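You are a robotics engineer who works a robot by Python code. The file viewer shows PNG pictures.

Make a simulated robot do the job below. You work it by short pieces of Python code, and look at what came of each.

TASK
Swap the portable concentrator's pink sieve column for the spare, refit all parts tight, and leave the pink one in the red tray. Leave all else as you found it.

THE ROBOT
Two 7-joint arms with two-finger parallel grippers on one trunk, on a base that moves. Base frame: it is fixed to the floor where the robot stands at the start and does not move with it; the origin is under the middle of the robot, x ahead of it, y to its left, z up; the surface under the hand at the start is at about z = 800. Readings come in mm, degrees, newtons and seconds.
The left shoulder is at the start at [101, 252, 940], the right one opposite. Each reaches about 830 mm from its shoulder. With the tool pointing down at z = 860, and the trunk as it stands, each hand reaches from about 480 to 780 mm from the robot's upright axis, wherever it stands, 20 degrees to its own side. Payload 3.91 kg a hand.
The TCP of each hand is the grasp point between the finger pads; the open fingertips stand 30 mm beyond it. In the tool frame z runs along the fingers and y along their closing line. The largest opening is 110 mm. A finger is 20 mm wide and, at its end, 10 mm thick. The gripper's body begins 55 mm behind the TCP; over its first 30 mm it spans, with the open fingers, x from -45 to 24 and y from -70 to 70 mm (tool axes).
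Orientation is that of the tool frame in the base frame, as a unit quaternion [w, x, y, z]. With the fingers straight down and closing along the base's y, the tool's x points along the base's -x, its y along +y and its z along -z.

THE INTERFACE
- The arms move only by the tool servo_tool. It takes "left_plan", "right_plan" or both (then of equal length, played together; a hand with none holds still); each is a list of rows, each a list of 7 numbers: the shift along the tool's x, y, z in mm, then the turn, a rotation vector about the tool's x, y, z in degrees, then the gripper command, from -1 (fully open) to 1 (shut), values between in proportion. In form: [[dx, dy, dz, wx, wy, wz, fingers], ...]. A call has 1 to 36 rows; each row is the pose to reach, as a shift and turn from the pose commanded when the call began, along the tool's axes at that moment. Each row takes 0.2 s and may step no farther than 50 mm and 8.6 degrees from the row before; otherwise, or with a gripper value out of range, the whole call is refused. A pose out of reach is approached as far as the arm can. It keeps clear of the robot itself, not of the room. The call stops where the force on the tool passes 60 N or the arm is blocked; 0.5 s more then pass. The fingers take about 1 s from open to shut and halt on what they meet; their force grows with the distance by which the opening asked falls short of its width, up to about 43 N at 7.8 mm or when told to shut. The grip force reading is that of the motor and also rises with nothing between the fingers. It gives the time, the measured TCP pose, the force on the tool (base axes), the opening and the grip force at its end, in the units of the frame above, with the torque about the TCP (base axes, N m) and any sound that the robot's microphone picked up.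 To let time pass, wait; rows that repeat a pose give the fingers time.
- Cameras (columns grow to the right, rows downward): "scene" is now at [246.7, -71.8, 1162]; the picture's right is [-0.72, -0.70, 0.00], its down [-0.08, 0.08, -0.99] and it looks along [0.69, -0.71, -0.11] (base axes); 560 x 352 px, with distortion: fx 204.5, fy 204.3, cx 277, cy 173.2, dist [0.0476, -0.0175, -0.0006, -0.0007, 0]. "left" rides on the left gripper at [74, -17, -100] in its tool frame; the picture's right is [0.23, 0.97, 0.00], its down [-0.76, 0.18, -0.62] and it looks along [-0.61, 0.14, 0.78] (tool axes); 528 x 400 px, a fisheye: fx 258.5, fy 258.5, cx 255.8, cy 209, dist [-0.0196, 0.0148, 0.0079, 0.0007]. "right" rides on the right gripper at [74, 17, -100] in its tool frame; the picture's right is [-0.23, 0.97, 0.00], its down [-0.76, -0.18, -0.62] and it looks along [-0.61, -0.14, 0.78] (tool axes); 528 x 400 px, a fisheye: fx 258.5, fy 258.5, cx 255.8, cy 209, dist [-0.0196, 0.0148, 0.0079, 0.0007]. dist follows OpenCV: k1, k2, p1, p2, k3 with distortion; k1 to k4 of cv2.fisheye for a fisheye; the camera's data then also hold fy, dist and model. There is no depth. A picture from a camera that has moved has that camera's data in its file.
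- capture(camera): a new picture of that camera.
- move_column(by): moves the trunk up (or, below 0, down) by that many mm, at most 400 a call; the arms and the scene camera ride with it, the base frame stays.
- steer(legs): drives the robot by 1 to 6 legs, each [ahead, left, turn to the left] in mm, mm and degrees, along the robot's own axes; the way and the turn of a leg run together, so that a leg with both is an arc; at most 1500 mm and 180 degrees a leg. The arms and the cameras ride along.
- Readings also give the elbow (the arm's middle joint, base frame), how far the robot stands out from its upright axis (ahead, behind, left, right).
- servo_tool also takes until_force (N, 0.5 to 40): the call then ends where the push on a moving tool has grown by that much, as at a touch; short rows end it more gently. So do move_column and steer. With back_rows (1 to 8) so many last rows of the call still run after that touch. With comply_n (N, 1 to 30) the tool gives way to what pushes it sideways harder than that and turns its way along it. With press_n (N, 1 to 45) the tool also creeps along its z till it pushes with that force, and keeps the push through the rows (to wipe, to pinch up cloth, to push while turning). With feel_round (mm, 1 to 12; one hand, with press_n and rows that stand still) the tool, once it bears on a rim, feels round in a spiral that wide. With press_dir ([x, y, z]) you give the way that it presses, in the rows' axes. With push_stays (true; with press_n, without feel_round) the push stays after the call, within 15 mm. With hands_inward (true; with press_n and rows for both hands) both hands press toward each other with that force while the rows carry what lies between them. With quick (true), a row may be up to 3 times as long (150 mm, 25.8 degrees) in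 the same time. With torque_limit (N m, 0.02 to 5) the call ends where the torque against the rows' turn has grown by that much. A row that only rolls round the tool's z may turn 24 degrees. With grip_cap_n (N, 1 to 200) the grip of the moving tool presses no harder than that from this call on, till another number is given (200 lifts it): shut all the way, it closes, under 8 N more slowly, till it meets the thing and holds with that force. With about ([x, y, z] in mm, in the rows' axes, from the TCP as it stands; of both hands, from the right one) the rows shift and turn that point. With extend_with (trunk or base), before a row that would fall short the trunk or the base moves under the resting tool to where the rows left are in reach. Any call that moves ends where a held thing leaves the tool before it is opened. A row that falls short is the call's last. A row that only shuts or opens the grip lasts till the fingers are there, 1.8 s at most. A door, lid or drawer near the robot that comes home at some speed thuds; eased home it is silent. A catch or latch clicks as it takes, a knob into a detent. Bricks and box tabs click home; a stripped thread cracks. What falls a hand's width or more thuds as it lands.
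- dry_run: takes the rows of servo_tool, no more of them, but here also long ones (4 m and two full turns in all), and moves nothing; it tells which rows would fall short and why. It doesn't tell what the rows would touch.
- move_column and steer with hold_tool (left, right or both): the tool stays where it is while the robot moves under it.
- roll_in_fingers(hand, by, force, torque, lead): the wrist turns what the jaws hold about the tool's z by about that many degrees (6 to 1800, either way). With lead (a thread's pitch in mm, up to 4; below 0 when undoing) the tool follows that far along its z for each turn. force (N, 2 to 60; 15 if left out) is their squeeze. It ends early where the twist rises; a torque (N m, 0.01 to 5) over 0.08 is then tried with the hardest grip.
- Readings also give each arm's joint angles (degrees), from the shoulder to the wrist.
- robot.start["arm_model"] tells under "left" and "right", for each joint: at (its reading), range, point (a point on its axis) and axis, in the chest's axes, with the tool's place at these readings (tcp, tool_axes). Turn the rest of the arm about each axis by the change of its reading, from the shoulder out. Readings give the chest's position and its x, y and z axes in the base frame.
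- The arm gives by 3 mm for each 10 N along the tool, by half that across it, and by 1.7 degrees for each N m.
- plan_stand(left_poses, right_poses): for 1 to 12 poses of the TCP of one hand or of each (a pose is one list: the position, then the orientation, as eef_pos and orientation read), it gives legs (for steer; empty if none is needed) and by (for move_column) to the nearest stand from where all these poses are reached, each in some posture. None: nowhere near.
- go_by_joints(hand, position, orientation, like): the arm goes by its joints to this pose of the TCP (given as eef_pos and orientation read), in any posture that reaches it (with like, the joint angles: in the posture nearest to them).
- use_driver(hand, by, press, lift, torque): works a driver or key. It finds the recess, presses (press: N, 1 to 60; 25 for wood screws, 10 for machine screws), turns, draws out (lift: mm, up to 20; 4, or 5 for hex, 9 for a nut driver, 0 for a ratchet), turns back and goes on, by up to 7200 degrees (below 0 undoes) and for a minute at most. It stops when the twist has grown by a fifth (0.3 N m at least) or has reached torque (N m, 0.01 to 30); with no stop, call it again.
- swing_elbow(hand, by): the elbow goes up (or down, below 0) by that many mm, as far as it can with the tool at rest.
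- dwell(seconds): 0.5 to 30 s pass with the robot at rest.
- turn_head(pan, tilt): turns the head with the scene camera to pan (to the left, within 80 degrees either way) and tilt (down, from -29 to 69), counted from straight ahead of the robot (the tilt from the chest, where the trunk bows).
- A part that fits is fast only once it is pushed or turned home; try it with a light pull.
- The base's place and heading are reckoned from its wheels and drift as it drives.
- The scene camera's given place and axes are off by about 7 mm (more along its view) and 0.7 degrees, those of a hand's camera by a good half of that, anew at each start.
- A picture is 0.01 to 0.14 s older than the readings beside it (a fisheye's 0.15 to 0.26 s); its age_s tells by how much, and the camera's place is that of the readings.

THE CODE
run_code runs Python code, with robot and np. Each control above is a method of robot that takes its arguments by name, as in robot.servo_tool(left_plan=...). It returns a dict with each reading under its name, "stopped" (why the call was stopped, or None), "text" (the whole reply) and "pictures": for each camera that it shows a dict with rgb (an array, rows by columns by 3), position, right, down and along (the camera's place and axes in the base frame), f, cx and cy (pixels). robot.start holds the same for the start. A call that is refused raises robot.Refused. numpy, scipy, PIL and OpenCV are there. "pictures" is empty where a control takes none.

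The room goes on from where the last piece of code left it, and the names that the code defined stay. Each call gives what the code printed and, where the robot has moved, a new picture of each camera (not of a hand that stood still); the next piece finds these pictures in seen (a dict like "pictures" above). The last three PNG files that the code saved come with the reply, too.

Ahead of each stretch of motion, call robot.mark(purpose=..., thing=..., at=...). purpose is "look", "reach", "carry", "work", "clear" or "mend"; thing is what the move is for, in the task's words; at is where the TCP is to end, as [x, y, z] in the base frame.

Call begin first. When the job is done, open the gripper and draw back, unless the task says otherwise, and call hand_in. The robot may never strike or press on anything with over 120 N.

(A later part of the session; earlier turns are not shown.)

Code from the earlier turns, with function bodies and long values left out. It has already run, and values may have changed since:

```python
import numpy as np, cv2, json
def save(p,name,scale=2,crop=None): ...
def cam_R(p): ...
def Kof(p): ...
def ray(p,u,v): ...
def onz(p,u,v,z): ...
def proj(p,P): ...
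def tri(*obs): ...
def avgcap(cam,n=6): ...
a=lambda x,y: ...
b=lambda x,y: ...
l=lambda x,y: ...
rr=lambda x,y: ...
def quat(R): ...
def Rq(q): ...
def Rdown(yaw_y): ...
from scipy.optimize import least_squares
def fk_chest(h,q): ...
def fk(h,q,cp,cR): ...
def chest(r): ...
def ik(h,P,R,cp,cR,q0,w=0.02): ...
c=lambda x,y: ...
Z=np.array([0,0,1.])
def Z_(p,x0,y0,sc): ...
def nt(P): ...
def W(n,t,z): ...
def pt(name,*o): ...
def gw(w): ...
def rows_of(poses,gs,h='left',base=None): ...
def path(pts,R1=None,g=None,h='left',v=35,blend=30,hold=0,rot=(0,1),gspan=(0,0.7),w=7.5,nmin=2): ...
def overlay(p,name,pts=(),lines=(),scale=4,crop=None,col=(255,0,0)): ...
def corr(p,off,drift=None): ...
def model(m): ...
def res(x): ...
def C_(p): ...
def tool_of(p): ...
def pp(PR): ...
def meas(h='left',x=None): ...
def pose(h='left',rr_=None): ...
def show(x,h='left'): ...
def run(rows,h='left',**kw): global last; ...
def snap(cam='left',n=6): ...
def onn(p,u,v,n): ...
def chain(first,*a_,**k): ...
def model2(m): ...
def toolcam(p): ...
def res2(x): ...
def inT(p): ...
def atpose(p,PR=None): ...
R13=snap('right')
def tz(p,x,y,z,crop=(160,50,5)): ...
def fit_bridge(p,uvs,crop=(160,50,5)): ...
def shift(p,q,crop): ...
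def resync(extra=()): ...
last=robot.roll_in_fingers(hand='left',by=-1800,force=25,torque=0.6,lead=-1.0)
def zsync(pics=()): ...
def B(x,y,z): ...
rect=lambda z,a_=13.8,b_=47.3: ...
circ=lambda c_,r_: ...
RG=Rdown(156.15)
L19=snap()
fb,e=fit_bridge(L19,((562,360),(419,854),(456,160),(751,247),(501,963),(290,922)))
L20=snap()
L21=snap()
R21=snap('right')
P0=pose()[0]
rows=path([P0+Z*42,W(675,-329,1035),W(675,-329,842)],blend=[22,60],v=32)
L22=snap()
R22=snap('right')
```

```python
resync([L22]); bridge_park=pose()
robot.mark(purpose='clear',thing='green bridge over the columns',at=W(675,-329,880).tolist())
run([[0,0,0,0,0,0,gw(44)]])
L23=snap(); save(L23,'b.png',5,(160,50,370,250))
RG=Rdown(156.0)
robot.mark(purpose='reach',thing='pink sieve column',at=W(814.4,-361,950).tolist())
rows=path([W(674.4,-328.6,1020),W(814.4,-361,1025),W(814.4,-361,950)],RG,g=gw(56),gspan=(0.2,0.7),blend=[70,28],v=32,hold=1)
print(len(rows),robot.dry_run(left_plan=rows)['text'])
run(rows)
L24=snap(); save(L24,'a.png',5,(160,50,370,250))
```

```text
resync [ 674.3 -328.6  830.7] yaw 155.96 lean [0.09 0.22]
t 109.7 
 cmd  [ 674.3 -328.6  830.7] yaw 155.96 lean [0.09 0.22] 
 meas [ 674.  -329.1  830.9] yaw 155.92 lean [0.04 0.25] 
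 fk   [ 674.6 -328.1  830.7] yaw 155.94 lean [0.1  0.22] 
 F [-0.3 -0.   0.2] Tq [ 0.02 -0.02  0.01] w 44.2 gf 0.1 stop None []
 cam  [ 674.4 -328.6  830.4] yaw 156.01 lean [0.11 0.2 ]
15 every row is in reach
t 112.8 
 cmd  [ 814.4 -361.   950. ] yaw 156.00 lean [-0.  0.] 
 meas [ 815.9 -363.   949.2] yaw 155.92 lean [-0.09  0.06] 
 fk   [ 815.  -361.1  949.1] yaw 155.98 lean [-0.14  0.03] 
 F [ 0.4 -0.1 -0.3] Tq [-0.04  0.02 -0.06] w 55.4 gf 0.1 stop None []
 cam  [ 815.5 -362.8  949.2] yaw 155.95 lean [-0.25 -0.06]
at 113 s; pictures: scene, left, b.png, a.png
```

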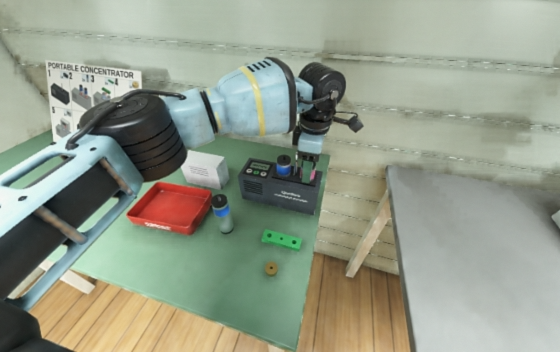

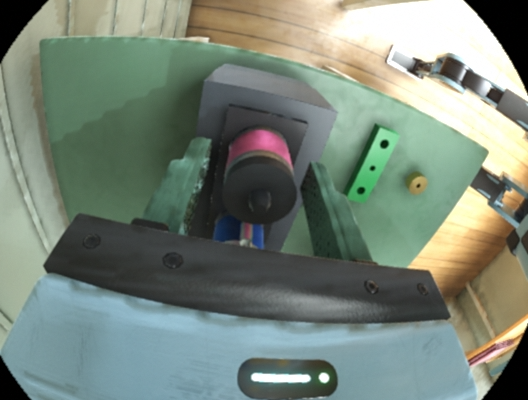

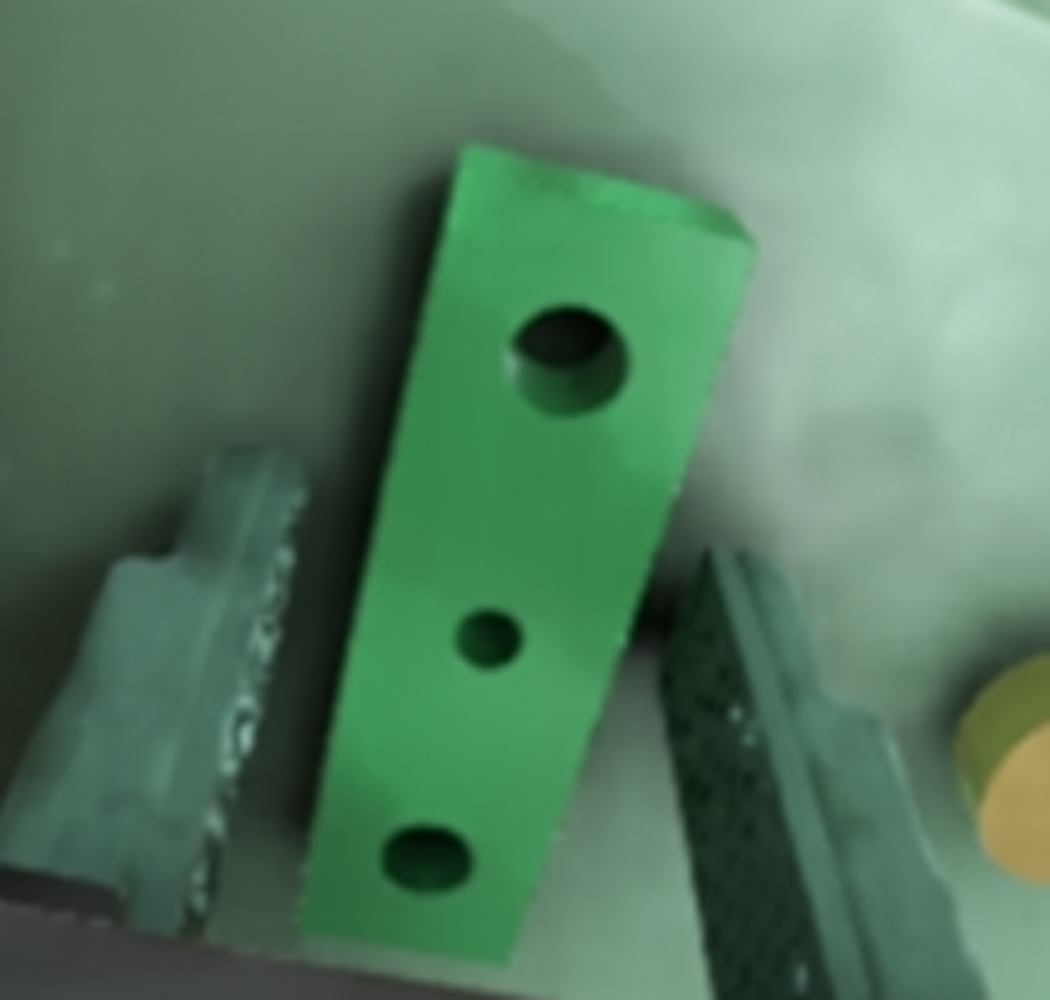

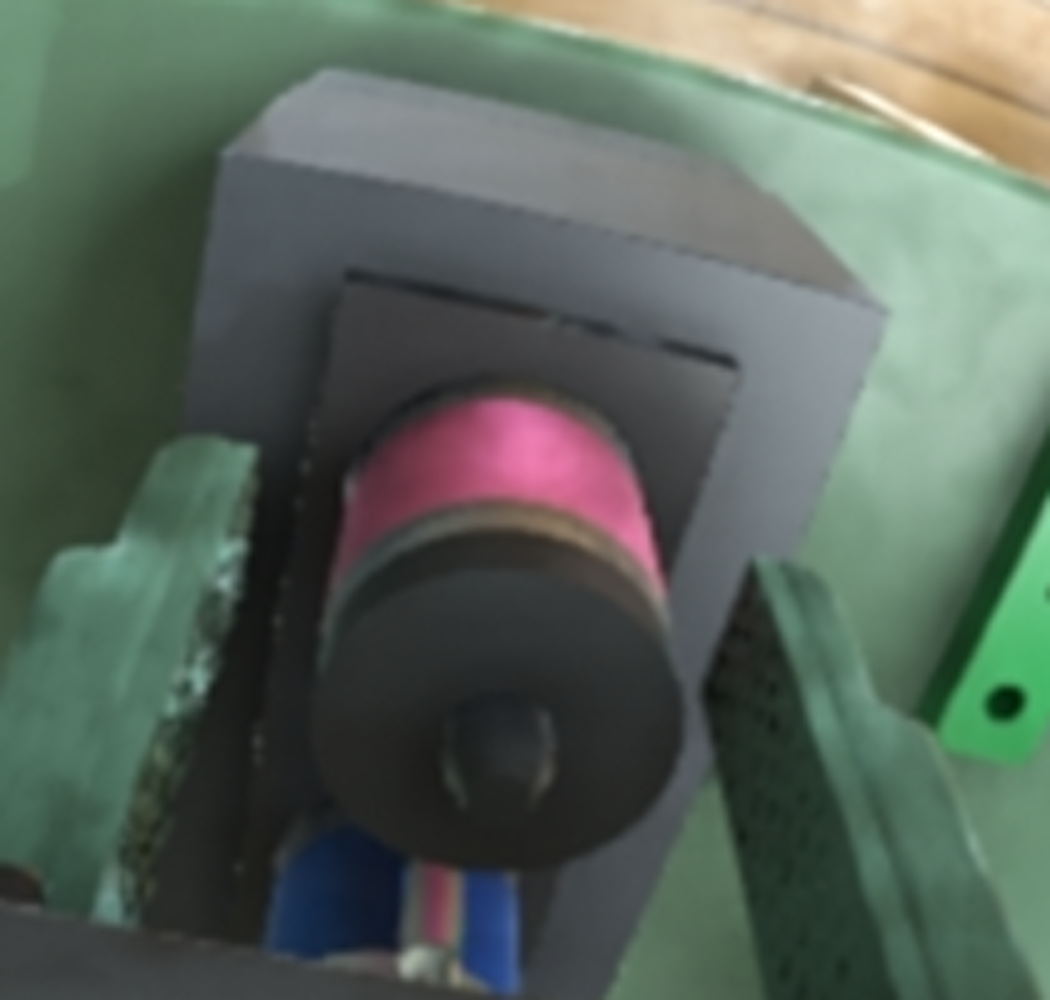

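```python
def fitcirc(p,uv,z,crop=(160,50,5),r=None):
    Q=np.array([tz(p,x,y,z,crop) for x,y in uv])[:,:2]
    o=least_squares(lambda c:np.linalg.norm(Q-c[:2],axis=1)-(c[2] if r is None else r),[0,0,17]); return o.x,np.abs(o.fun).max()
uv=[(500,568),(400,590),(330,655),(312,715),(350,808),(430,860),(500,872),(600,846),(665,778),(684,705),(660,645),(590,590)]
for z in (-7,-5,-3): print(z,fitcirc(L24,uv,z))
for z in (46,48,50): 
    A_,B_=tz(L24,222,153,z),tz(L24,890,313,z); print(z,A_,B_,np.linalg.norm(A_-B_))
A_,B_=tz(L24,323,68,148.7),tz(L24,725,158,148.7); print(A_,B_,np.linalg.norm(A_-B_))
def gam(p,g=0.55):
    q=dict(p); q['rgb']=(255*(p['rgb']/255.)**g).astype(np.uint8); return q
cc=fitcirc(L24,uv,-5)[0]
overlay(inT(gam(L24)),'a.png',lines=[circ(np.array([cc[0],cc[1],z]),cc[2]) for z in (-5,8,34,43)],scale=5,crop=(160,50,370,250))
```

```text
-7 (array([ 4.74, -0.58, 16.61]), np.float64(0.32828412102236726))
-5 (array([ 3.33, -0.23, 16.96]), np.float64(0.3353407596269662))
-3 (array([ 1.91,  0.12, 17.32]), np.float64(0.3423973287628783))
46 [ 38.83 -40.24  46.  ] [38.86 39.56 46.  ] 79.80432069047977
48 [ 38.39 -40.56  48.  ] [38.43 40.33 48.  ] 80.89720595575392
50 [ 37.96 -40.88  50.  ] [37.99 41.11 50.  ] 81.99009122102808
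[ 36.47 -40.72 148.7 ] [ 37.16  36.82 148.7 ] 77.55093482121538
at 113 s; pictures: a.png
```

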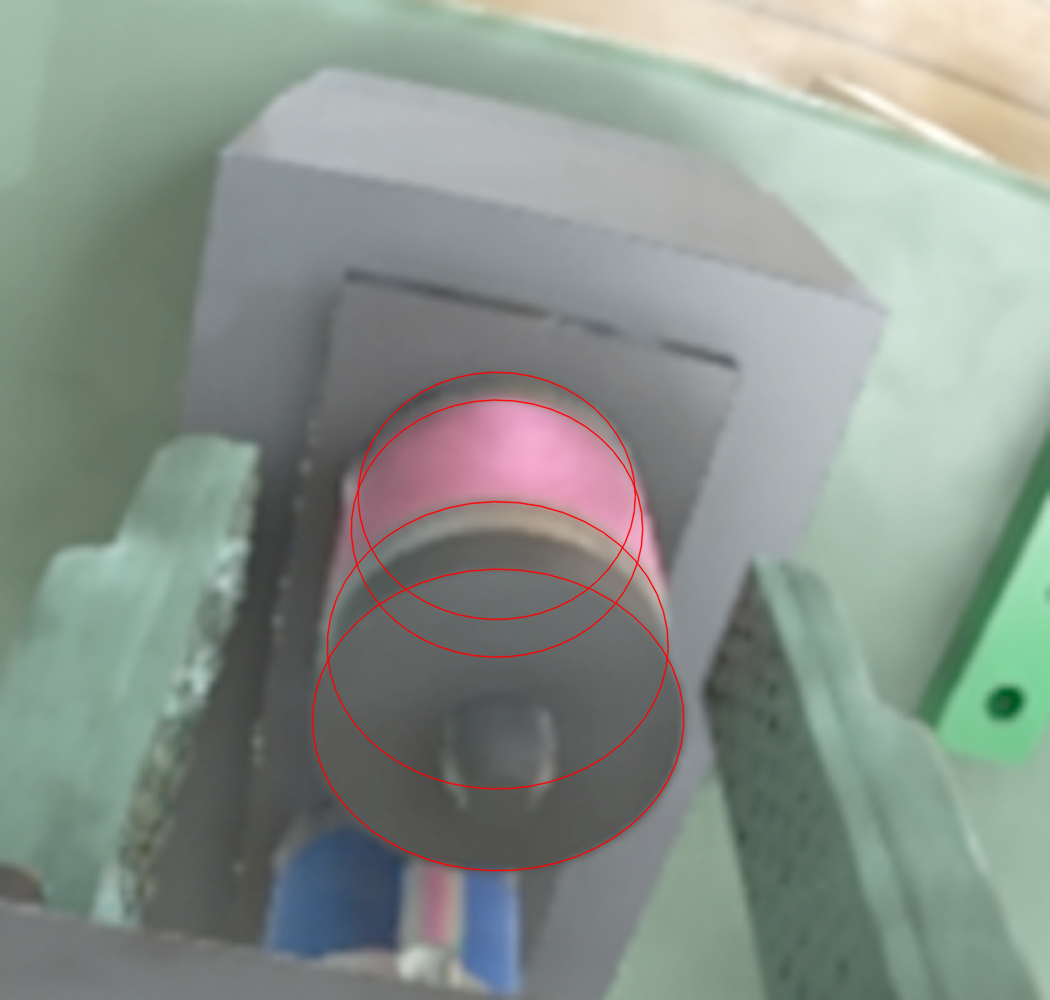

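```python
run([[1.0,0.2,0,0,0,0,gw(44)],[1.0,0.2,0,0,0,0,1],[1.0,0.2,0,0,0,0,1]])
col_home=pose(); L25=snap(); st25=last; save(gam(L25),'a.png',5,(160,50,370,250))
robot.mark(purpose='work',thing='pink sieve column',at=W(814.4,-362,1040).tolist())
run([[0,0,-d,0,0,0,1] for d in (1.5,4,8,12,16)],until_force=25)
L26=snap(); save(gam(L26),'b.png',5,(160,50,370,250))
R26=snap('right'); print(shift(R13,R26,(440,165,510,205)))
```

```text
t 113.7 
 cmd  [ 814.2 -362.   950. ] yaw 156.00 lean [-0.  0.] 
 meas [ 815.7 -363.1  949.2] yaw 155.92 lean [-0.09  0.06] 
 fk   [ 814.7 -361.7  949.6] yaw 155.97 lean [-0.2  -0.14] 
 F [-0.6 -0.1 -0. ] Tq [-0.03 -0.02  0.03] w 35.3 gf 42.9 stop None []
 cam  [ 815.3 -363.   949.2] yaw 155.95 lean [-0.27 -0.07]
t 115.1 
 cmd  [ 814.2 -362.   966. ] yaw 156.00 lean [-0.  0.] 
 meas [ 815.1 -361.8  964.9] yaw 155.92 lean [-0.09  0.06] 
 fk   [ 814.8 -361.8  964.9] yaw 155.99 lean [-0.11 -0.1 ] 
 F [ 0.9 -0.5 -1.2] Tq [-0.01 -0.03  0.  ] w 35.3 gf 42.6 stop None []
 cam  [ 814.9 -361.4  965.6] yaw 156.06 lean [-0.11 -0.1 ]
(array([ 0.01, -0.04], dtype=float32), 0.996)
at 115 s; pictures: scene, left, a.png, b.png
```

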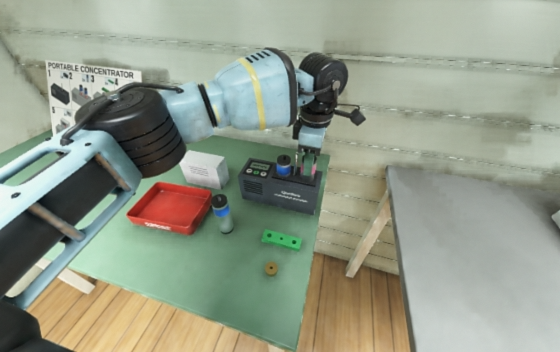

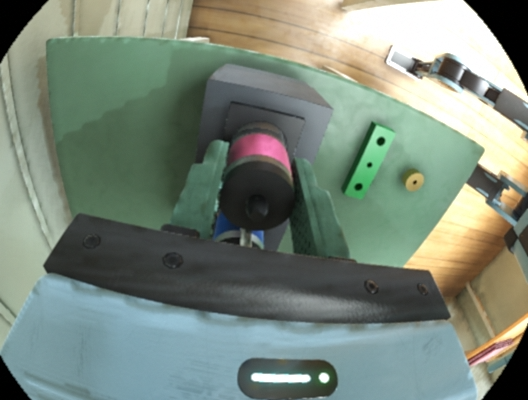

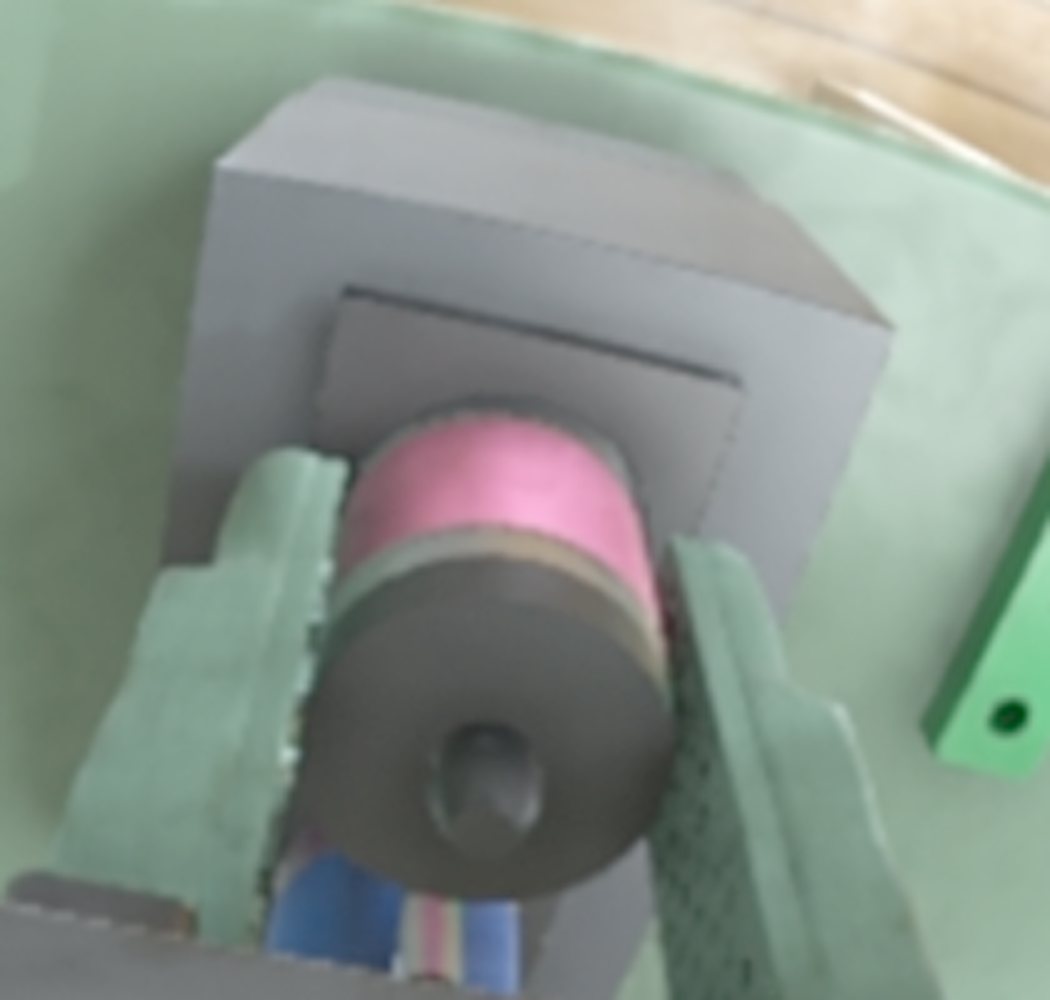

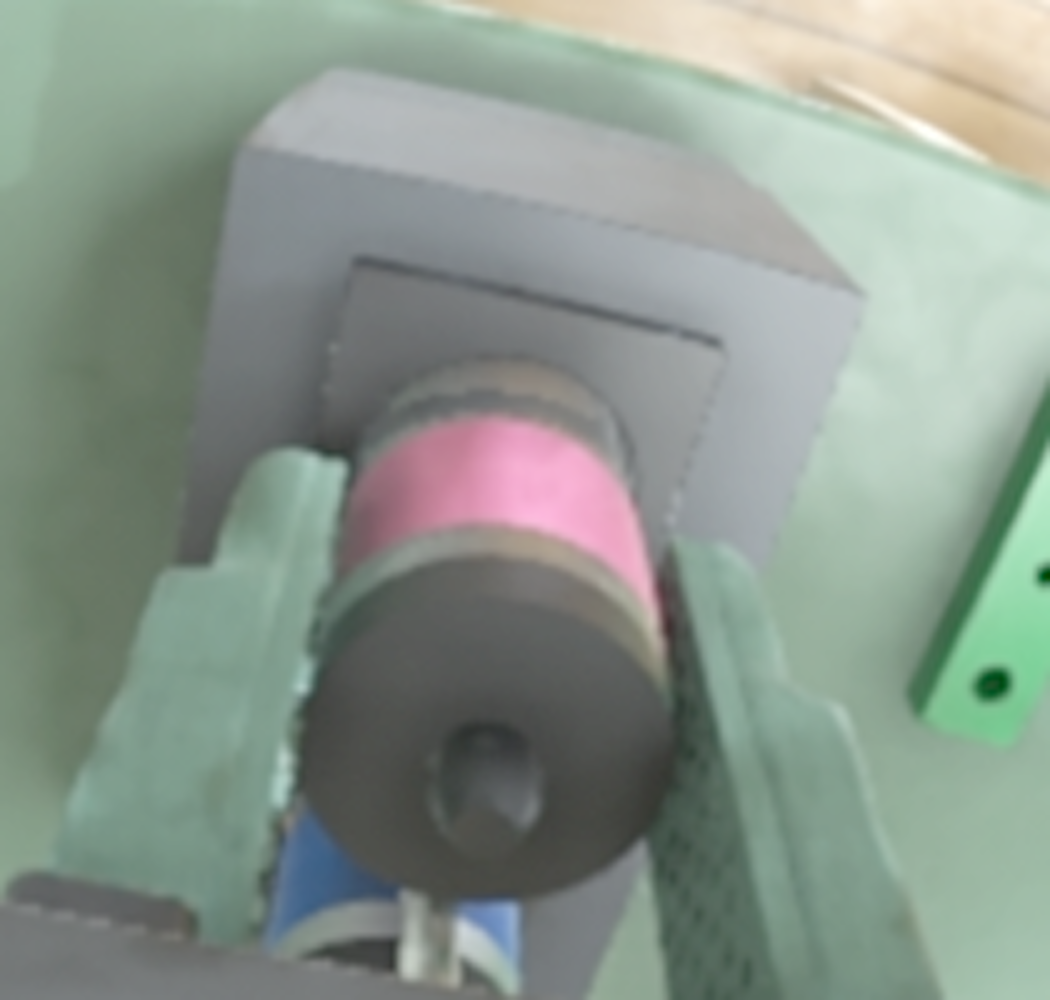

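```python
robot.mark(purpose='carry',thing='pink sieve column',at=W(687,-15,914).tolist())
P0=pose()[0]
rows=path([W(814.2,-362,1072),W(735,-345,1072),W(687,-15,1060),W(687,-15,928)],blend=[36,38,70],v=32)
print(len(rows),robot.dry_run(left_plan=rows)['text'])
run(rows)
run([[0,0,d,0,0,0,1] for d in (3,6,8,10,12,14,16,18,20,22,24,26,28)],until_force=3)
L27=snap(); save(gam(L27),'a.png',2.5)
R27=snap('right'); S27=snap('scene'); save(gam(S27),'b.png',8,(200,125,340,245)); save(gam(R27),'c.png',10,(438,170,528,270))
```

```text
21 every row is in reach
t 119.7 
 cmd  [687. -15. 928.] yaw 156.00 lean [0. 0.] 
 meas [686.4 -13.2 925.6] yaw 155.92 lean [-0.09  0.06] 
 fk   [686.5 -13.3 927. ] yaw 156.03 lean [-0.09 -0.05] 
 F [-1.1 -0.5 -0.6] Tq [ 0.    0.02 -0.01] w 35.3 gf 43.5 stop None []
!! stopped: CMD needs a resync
t 121.3 
 cmd  [687. -15. 900.] yaw 156.00 lean [0. 0.] 
 meas [687.6 -14.3 919.2] yaw 155.92 lean [-0.09  0.06] 
 fk   [688.5 -14.7 918.6] yaw 156.04 lean [-0.05  0.03] 
 F [-0.3 -0.  -0.5] Tq [0.05 0.   0.  ] w 35.3 gf 43.1 stop stopped in row 6 (left hand): the force on the tool changed by as much as was asked; the commanded pose now lies on the row's line, as far along as the tool got ["stopped in row 6 (left hand): the force on the tool changed by as much as was asked; the commanded pose now lies on the row's line, as far along as the tool got"]
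 cam  [688.  -15.9 918.2] yaw 155.96 lean [-0.15 -0.04]
at 121 s; pictures: scene, left, a.png, b.png, c.png
```

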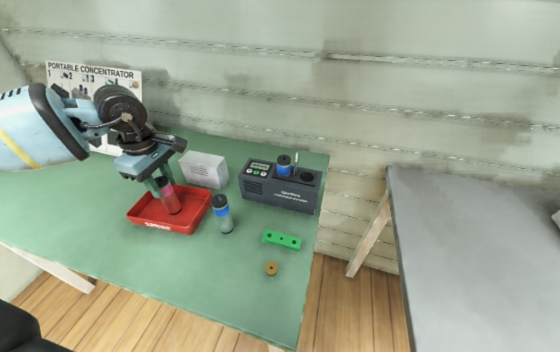

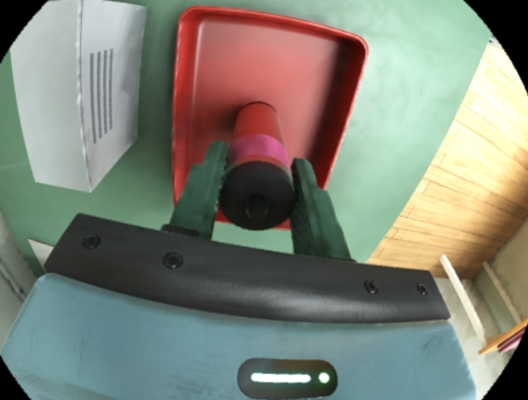

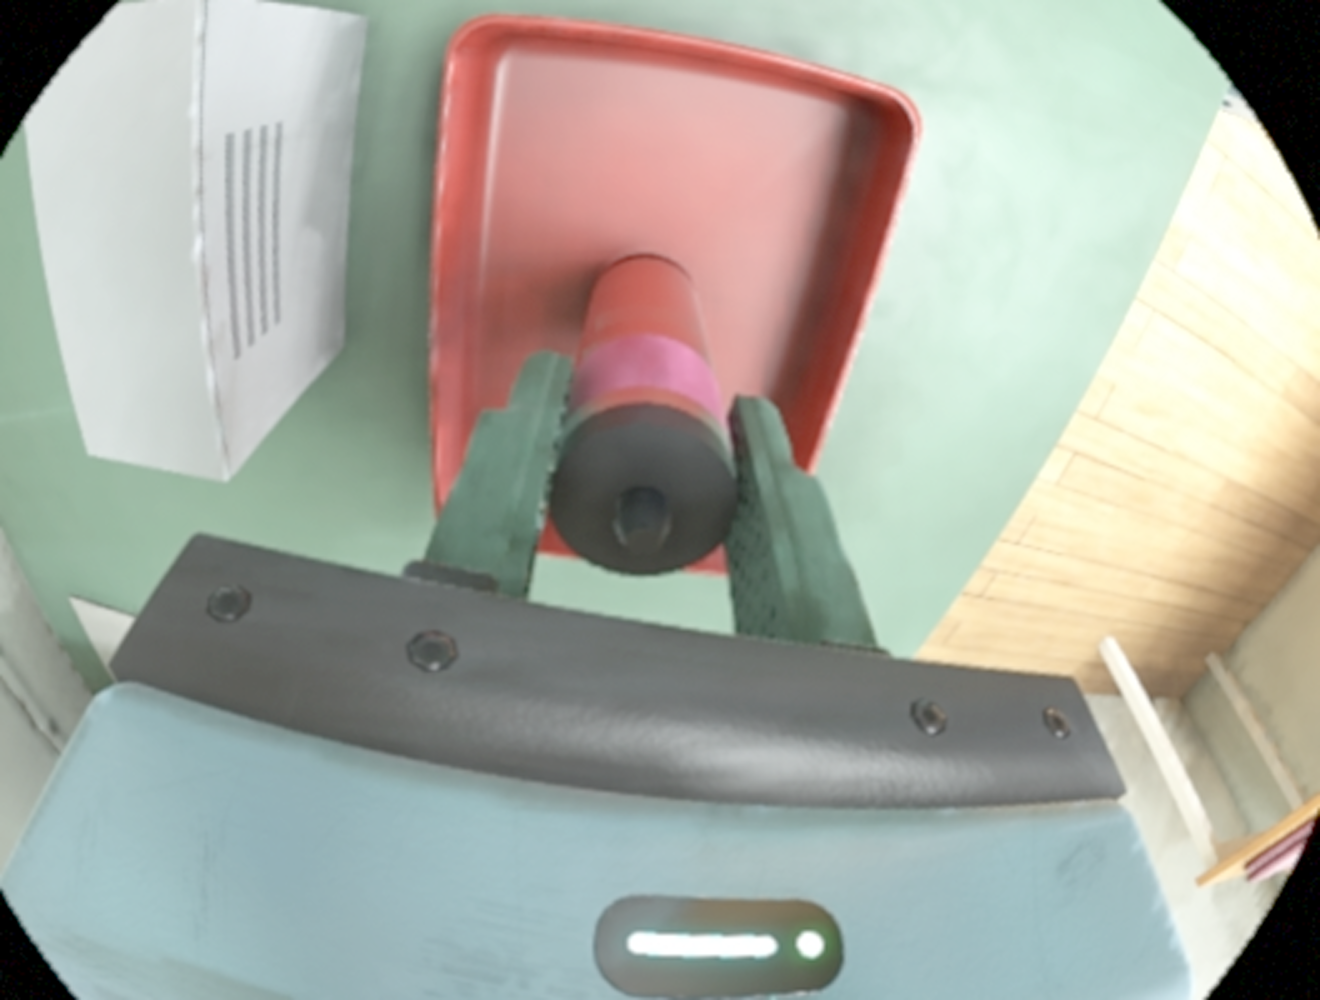

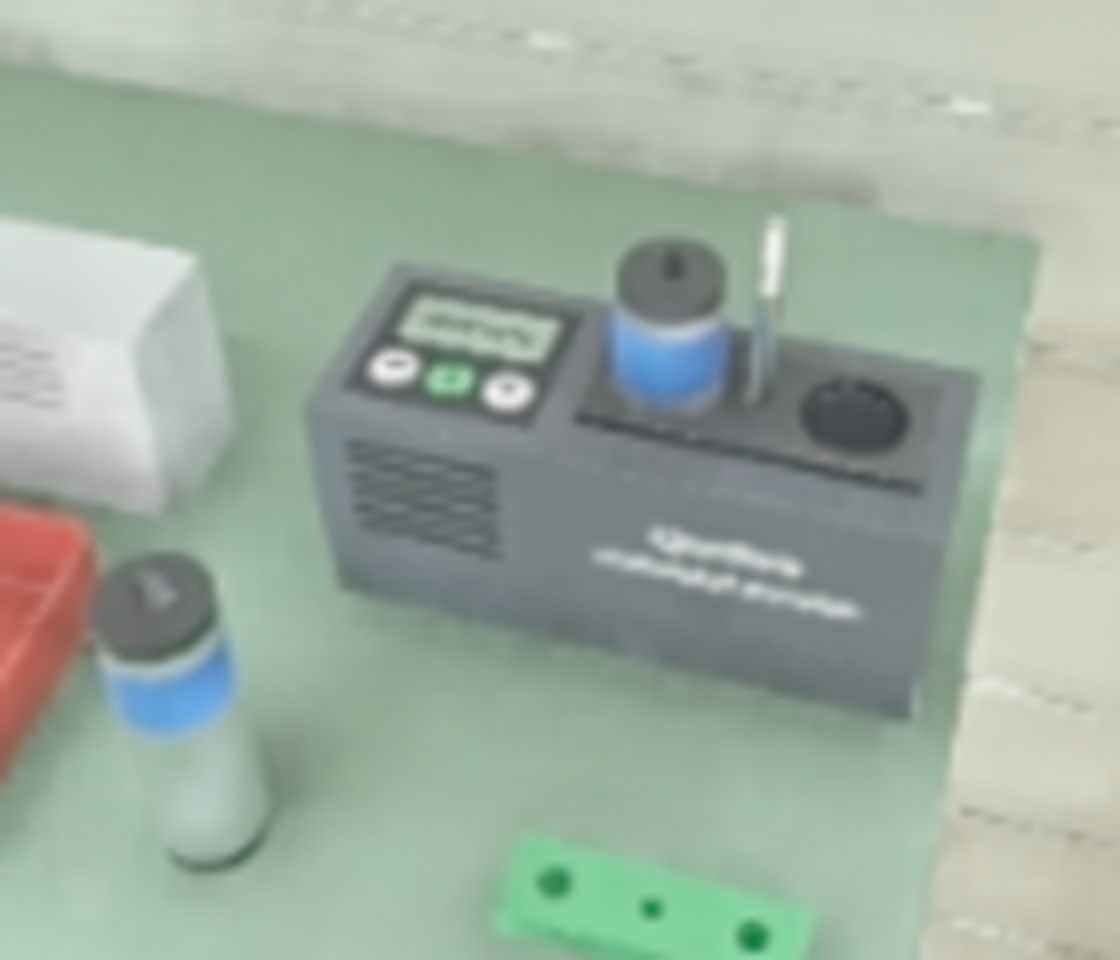

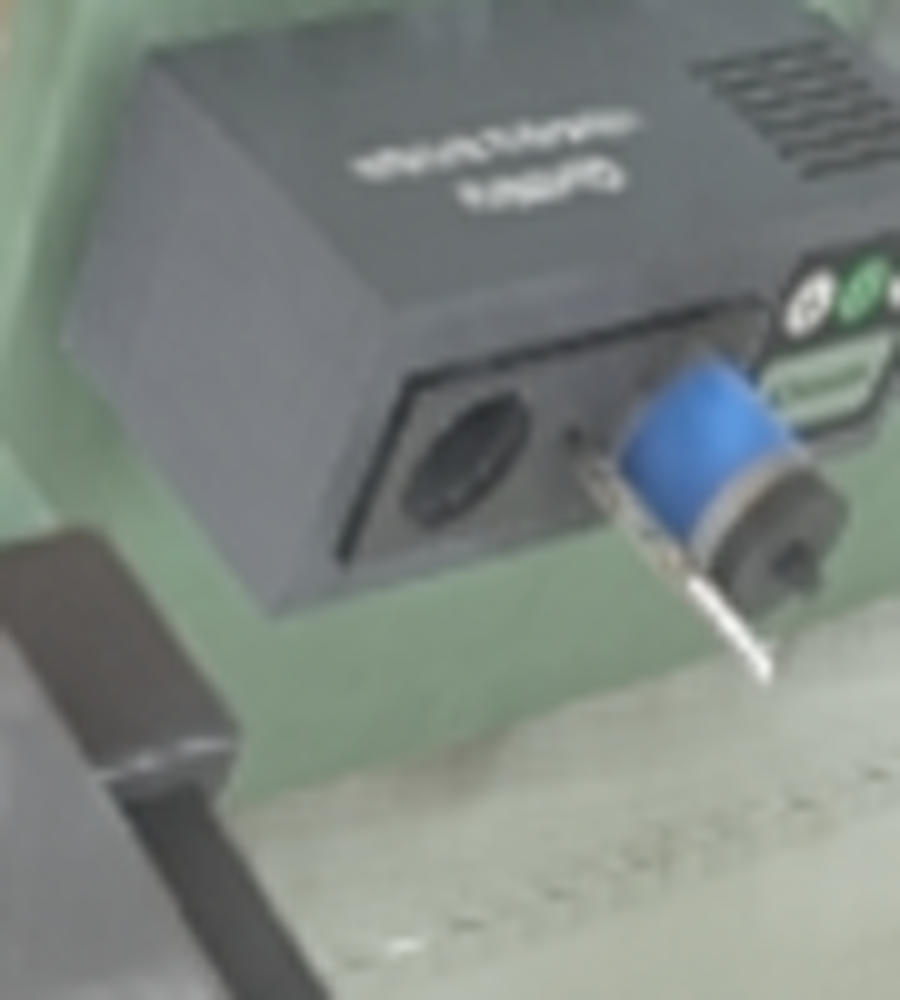

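```python
zsync([L27])
sp=nt(onz(*Z_(C_(S27),200,125,8)(152,600),917.5)); print(sp)
robot.mark(purpose='clear',thing='pink sieve column',at=W(687,-15,985).tolist())
run([[0,0,0,0,0,0,gw(60)]])
robot.mark(purpose='reach',thing='spare sieve column',at=W(672,-182,915.6).tolist())
rows=path([W(687,-15,1000),W(672,-182,1000),W(672,-182,916)],blend=[45,45],v=30,hold=1)
run(rows)
L28=snap(); save(gam(L28),'a.png',5,(160,50,370,250))
```

```text
zsync [687.  -15.  918.7] yaw 156.00 lean [0. 0.]
[ 672.4 -180.9  917.5]
t 122.0 
 cmd  [687.  -15.  918.7] yaw 156.00 lean [0. 0.] 
 meas [687.6 -14.3 919.2] yaw 155.92 lean [-0.09  0.06] 
 fk   [688.2 -15.2 918.6] yaw 155.94 lean [-0.05  0.03] 
 F [0.2 0.1 0.3] Tq [ 0.02 -0.01 -0.04] w 60.6 gf 0.1 stop None []
t 124.7 
 cmd  [ 672. -182.  916.] yaw 156.00 lean [0. 0.] 
 meas [ 670.  -181.6  916.1] yaw 155.92 lean [-0.09  0.06] 
 fk   [ 670. -182.  916.] yaw 155.94 lean [-0.12  0.03] 
 F [0.3 0.4 0.4] Tq [-0.01 -0.03  0.  ] w 60.6 gf 0.0 stop None []
 cam  [ 669.6 -182.5  916.9] yaw 156.03 lean [-0.2  -0.03]
at 125 s; pictures: scene, left, a.png
```

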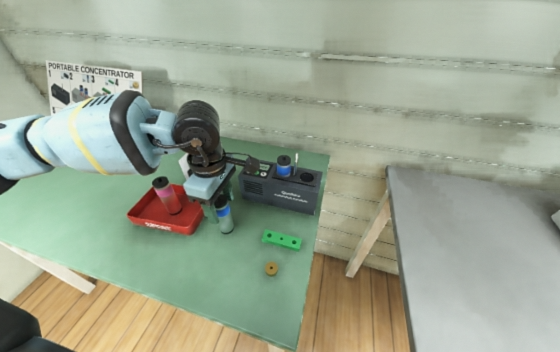

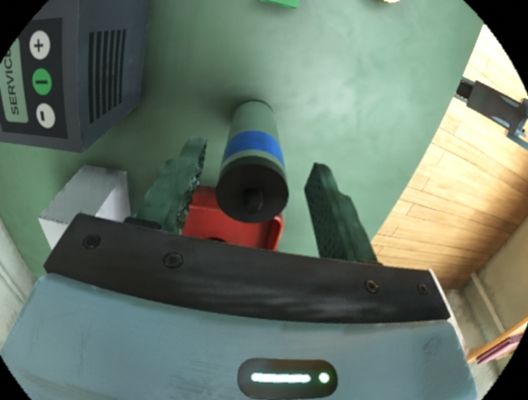

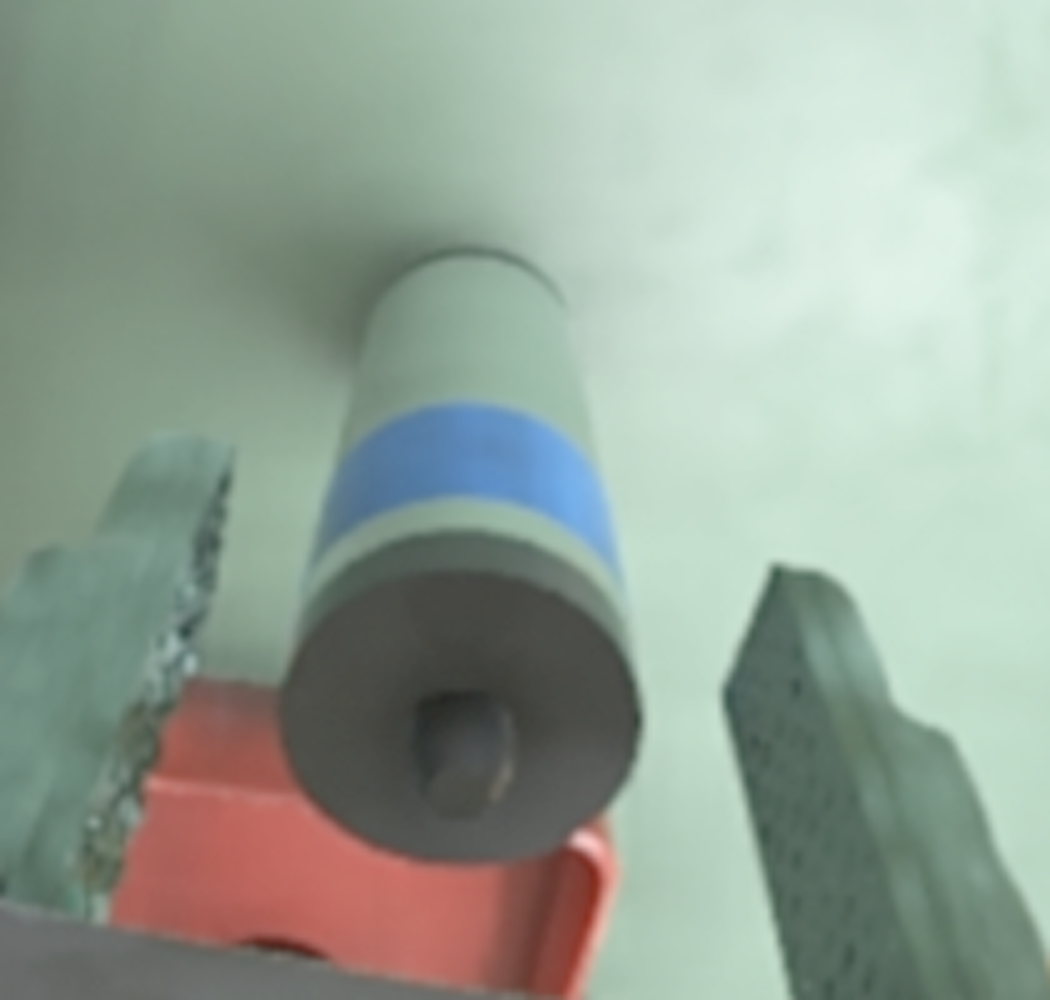

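```python
uvs=[(465,568),(370,590),(300,650),(280,712),(315,797),(390,850),(470,866),(560,843),(625,780),(643,712),(615,640),(550,588)]
uvp=[(490,597),(390,620),(320,685),(300,750),(340,835),(420,888),(495,901),(590,872),(655,810),(672,740),(650,678),(580,618)]
for z in (-3,-1,1,3): print(z,fitcirc(L28,uvs,z),fitcirc(L25,uvp,z))
print('bottoms',fitcirc(L28,[(375,305),(410,266),(470,246),(530,263),(567,305)],115.5,r=17.6),fitcirc(L27,[(598,280),(618,262),(645,253),(675,262),(692,283)],115,(0,0,2.5),r=17.6))
cs_=fitcirc(L28,uvs,1.5)[0]; dx,dy=float(np.clip(cs_[0]+1.0,-2,2)),float(cs_[1]+0.3); print(dx,dy)
assert abs(dy)<5
run([[dx*.6,dy*.6,1,0,0,0,gw(52)],[dx,dy,2,0,0,0,gw(44)],[dx,dy,2,0,0,0,gw(40)],[dx,dy,2,0,0,0,1],[dx,dy,2,0,0,0,1]])
L29=snap(); save(gam(L29),'a.png',5,(160,50,370,250)); save(gam(L27),'b.png',5,(160,50,370,250))
```

```text
-3 (array([ 1.52, -3.19, 16.86]), np.float64(0.28636456525469)) (array([-1.66, -0.07, 17.7 ]), np.float64(0.5289136803141616))
-1 (array([ 0.09, -2.9 , 17.21]), np.float64(0.29226635477636975)) (array([-3.15,  0.27, 18.07]), np.float64(0.5398142454983699))
1 (array([-1.33, -2.62, 17.56]), np.float64(0.2981681397734377)) (array([-4.64,  0.62, 18.43]), np.float64(0.5507148125429495))
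3 (array([-2.76, -2.34, 17.9 ]), np.float64(0.30406991636949954)) (array([-6.13,  0.97, 18.79]), np.float64(0.5616153566150466))
bottoms (array([-1.45, -3.26, 17.  ]), np.float64(0.3137105131014586)) (array([-2.58,  0.37, 17.  ]), np.float64(0.46759775338114196))
-0.6883649795421212 -2.2517289809865906
t 126.2 
 cmd  [ 674.3 -181.4  914. ] yaw 156.00 lean [0. 0.] 
 meas [ 674.8 -181.   914.5] yaw 155.92 lean [-0.09  0.06] 
 fk   [ 674.2 -180.8  913.8] yaw 156.05 lean [-0.16 -0.05] 
 F [ 0.1 -0.1 -0.3] Tq [-0.03 -0.02  0.04] w 35.2 gf 42.6 stop None []
 cam  [ 675.  -181.4  914.7] yaw 156.10 lean [-0.12 -0.1 ]
at 126 s; pictures: scene, left, a.png, b.png
```

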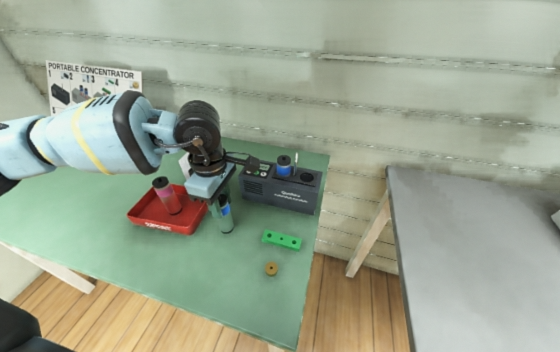

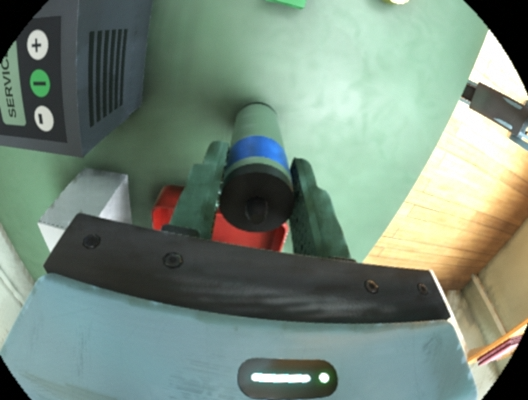

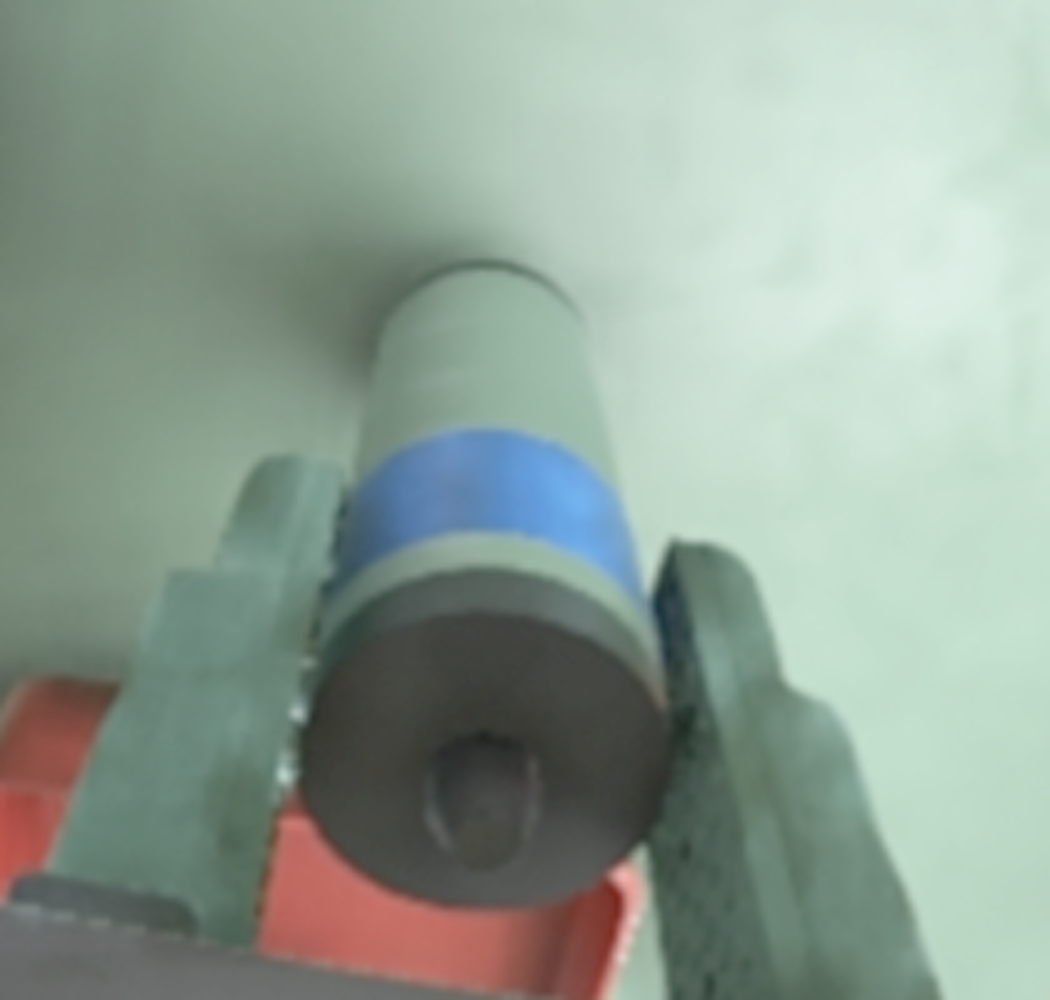

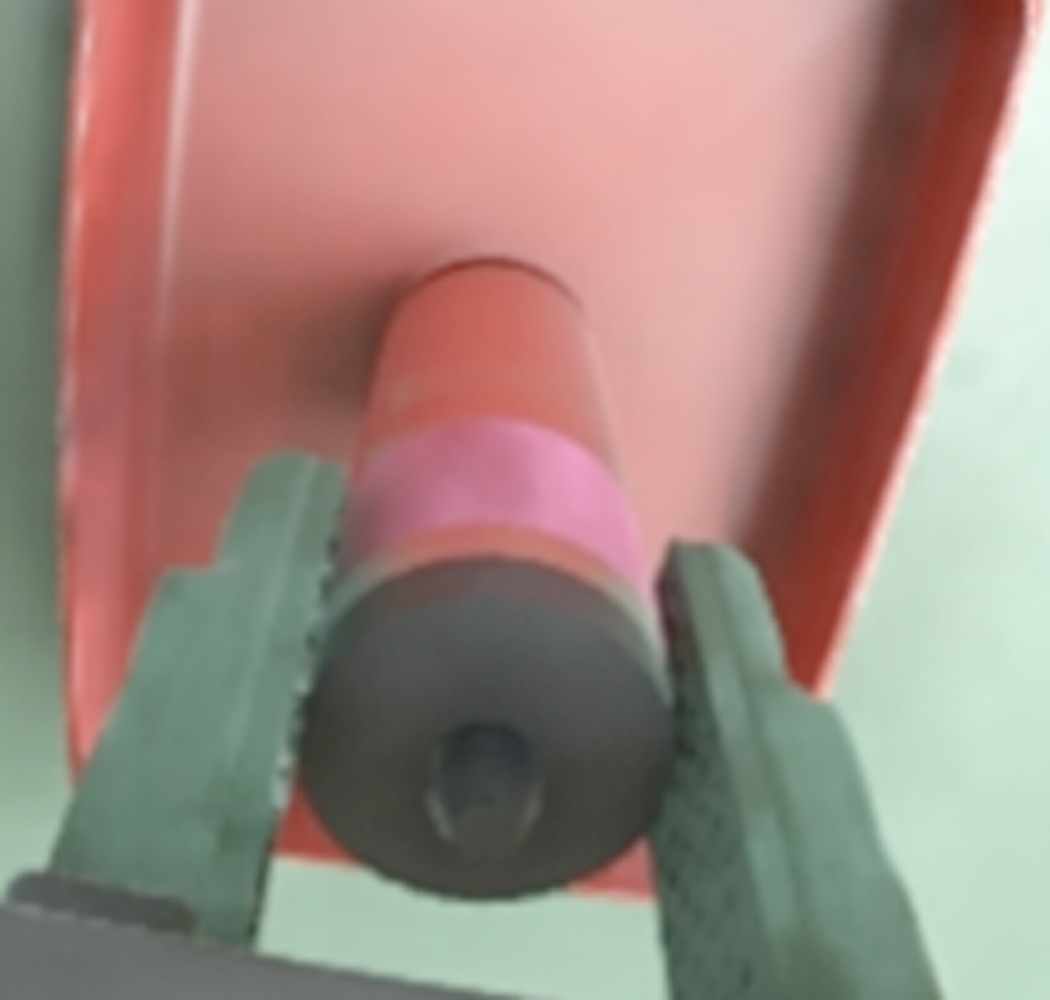

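```python
robot.mark(purpose='carry',thing='spare sieve column',at=W(814.4,-362.5,948).tolist())
P0=pose()[0]
rows=path([P0+Z*110,W(735,-362.5,1055),W(814.4,-362.5,1055),W(814.4,-362.5,1026)],blend=[70,40,25],v=30,hold=1)
print(len(rows),robot.dry_run(left_plan=rows)['text'])
run(rows)
L30=snap(); save(gam(L30),'a.png',8,(200,50,330,170))
R30=snap('right'); S30=snap('scene'); save(gam(S30),'b.png',14,(270,140,335,200)); save(gam(R30),'c.png',14,(458,185,528,255))
```

```text
16 every row is in reach
t 129.8 
 cmd  [ 814.4 -362.5 1026. ] yaw 156.00 lean [0. 0.] 
 meas [ 813.7 -362.  1024.3] yaw 155.92 lean [-0.09  0.06] 
 fk   [ 814.9 -361.8 1024.6] yaw 156.04 lean [-0.16  0.04] 
 F [ 0.5  0.4 -1.3] Tq [-0.01 -0.03  0.04] w 35.2 gf 43.1 stop None []
 cam  [ 814.9 -362.3 1025.6] yaw 156.14 lean [-0.21  0.01]
at 130 s; pictures: scene, left, a.png, b.png, c.png
```

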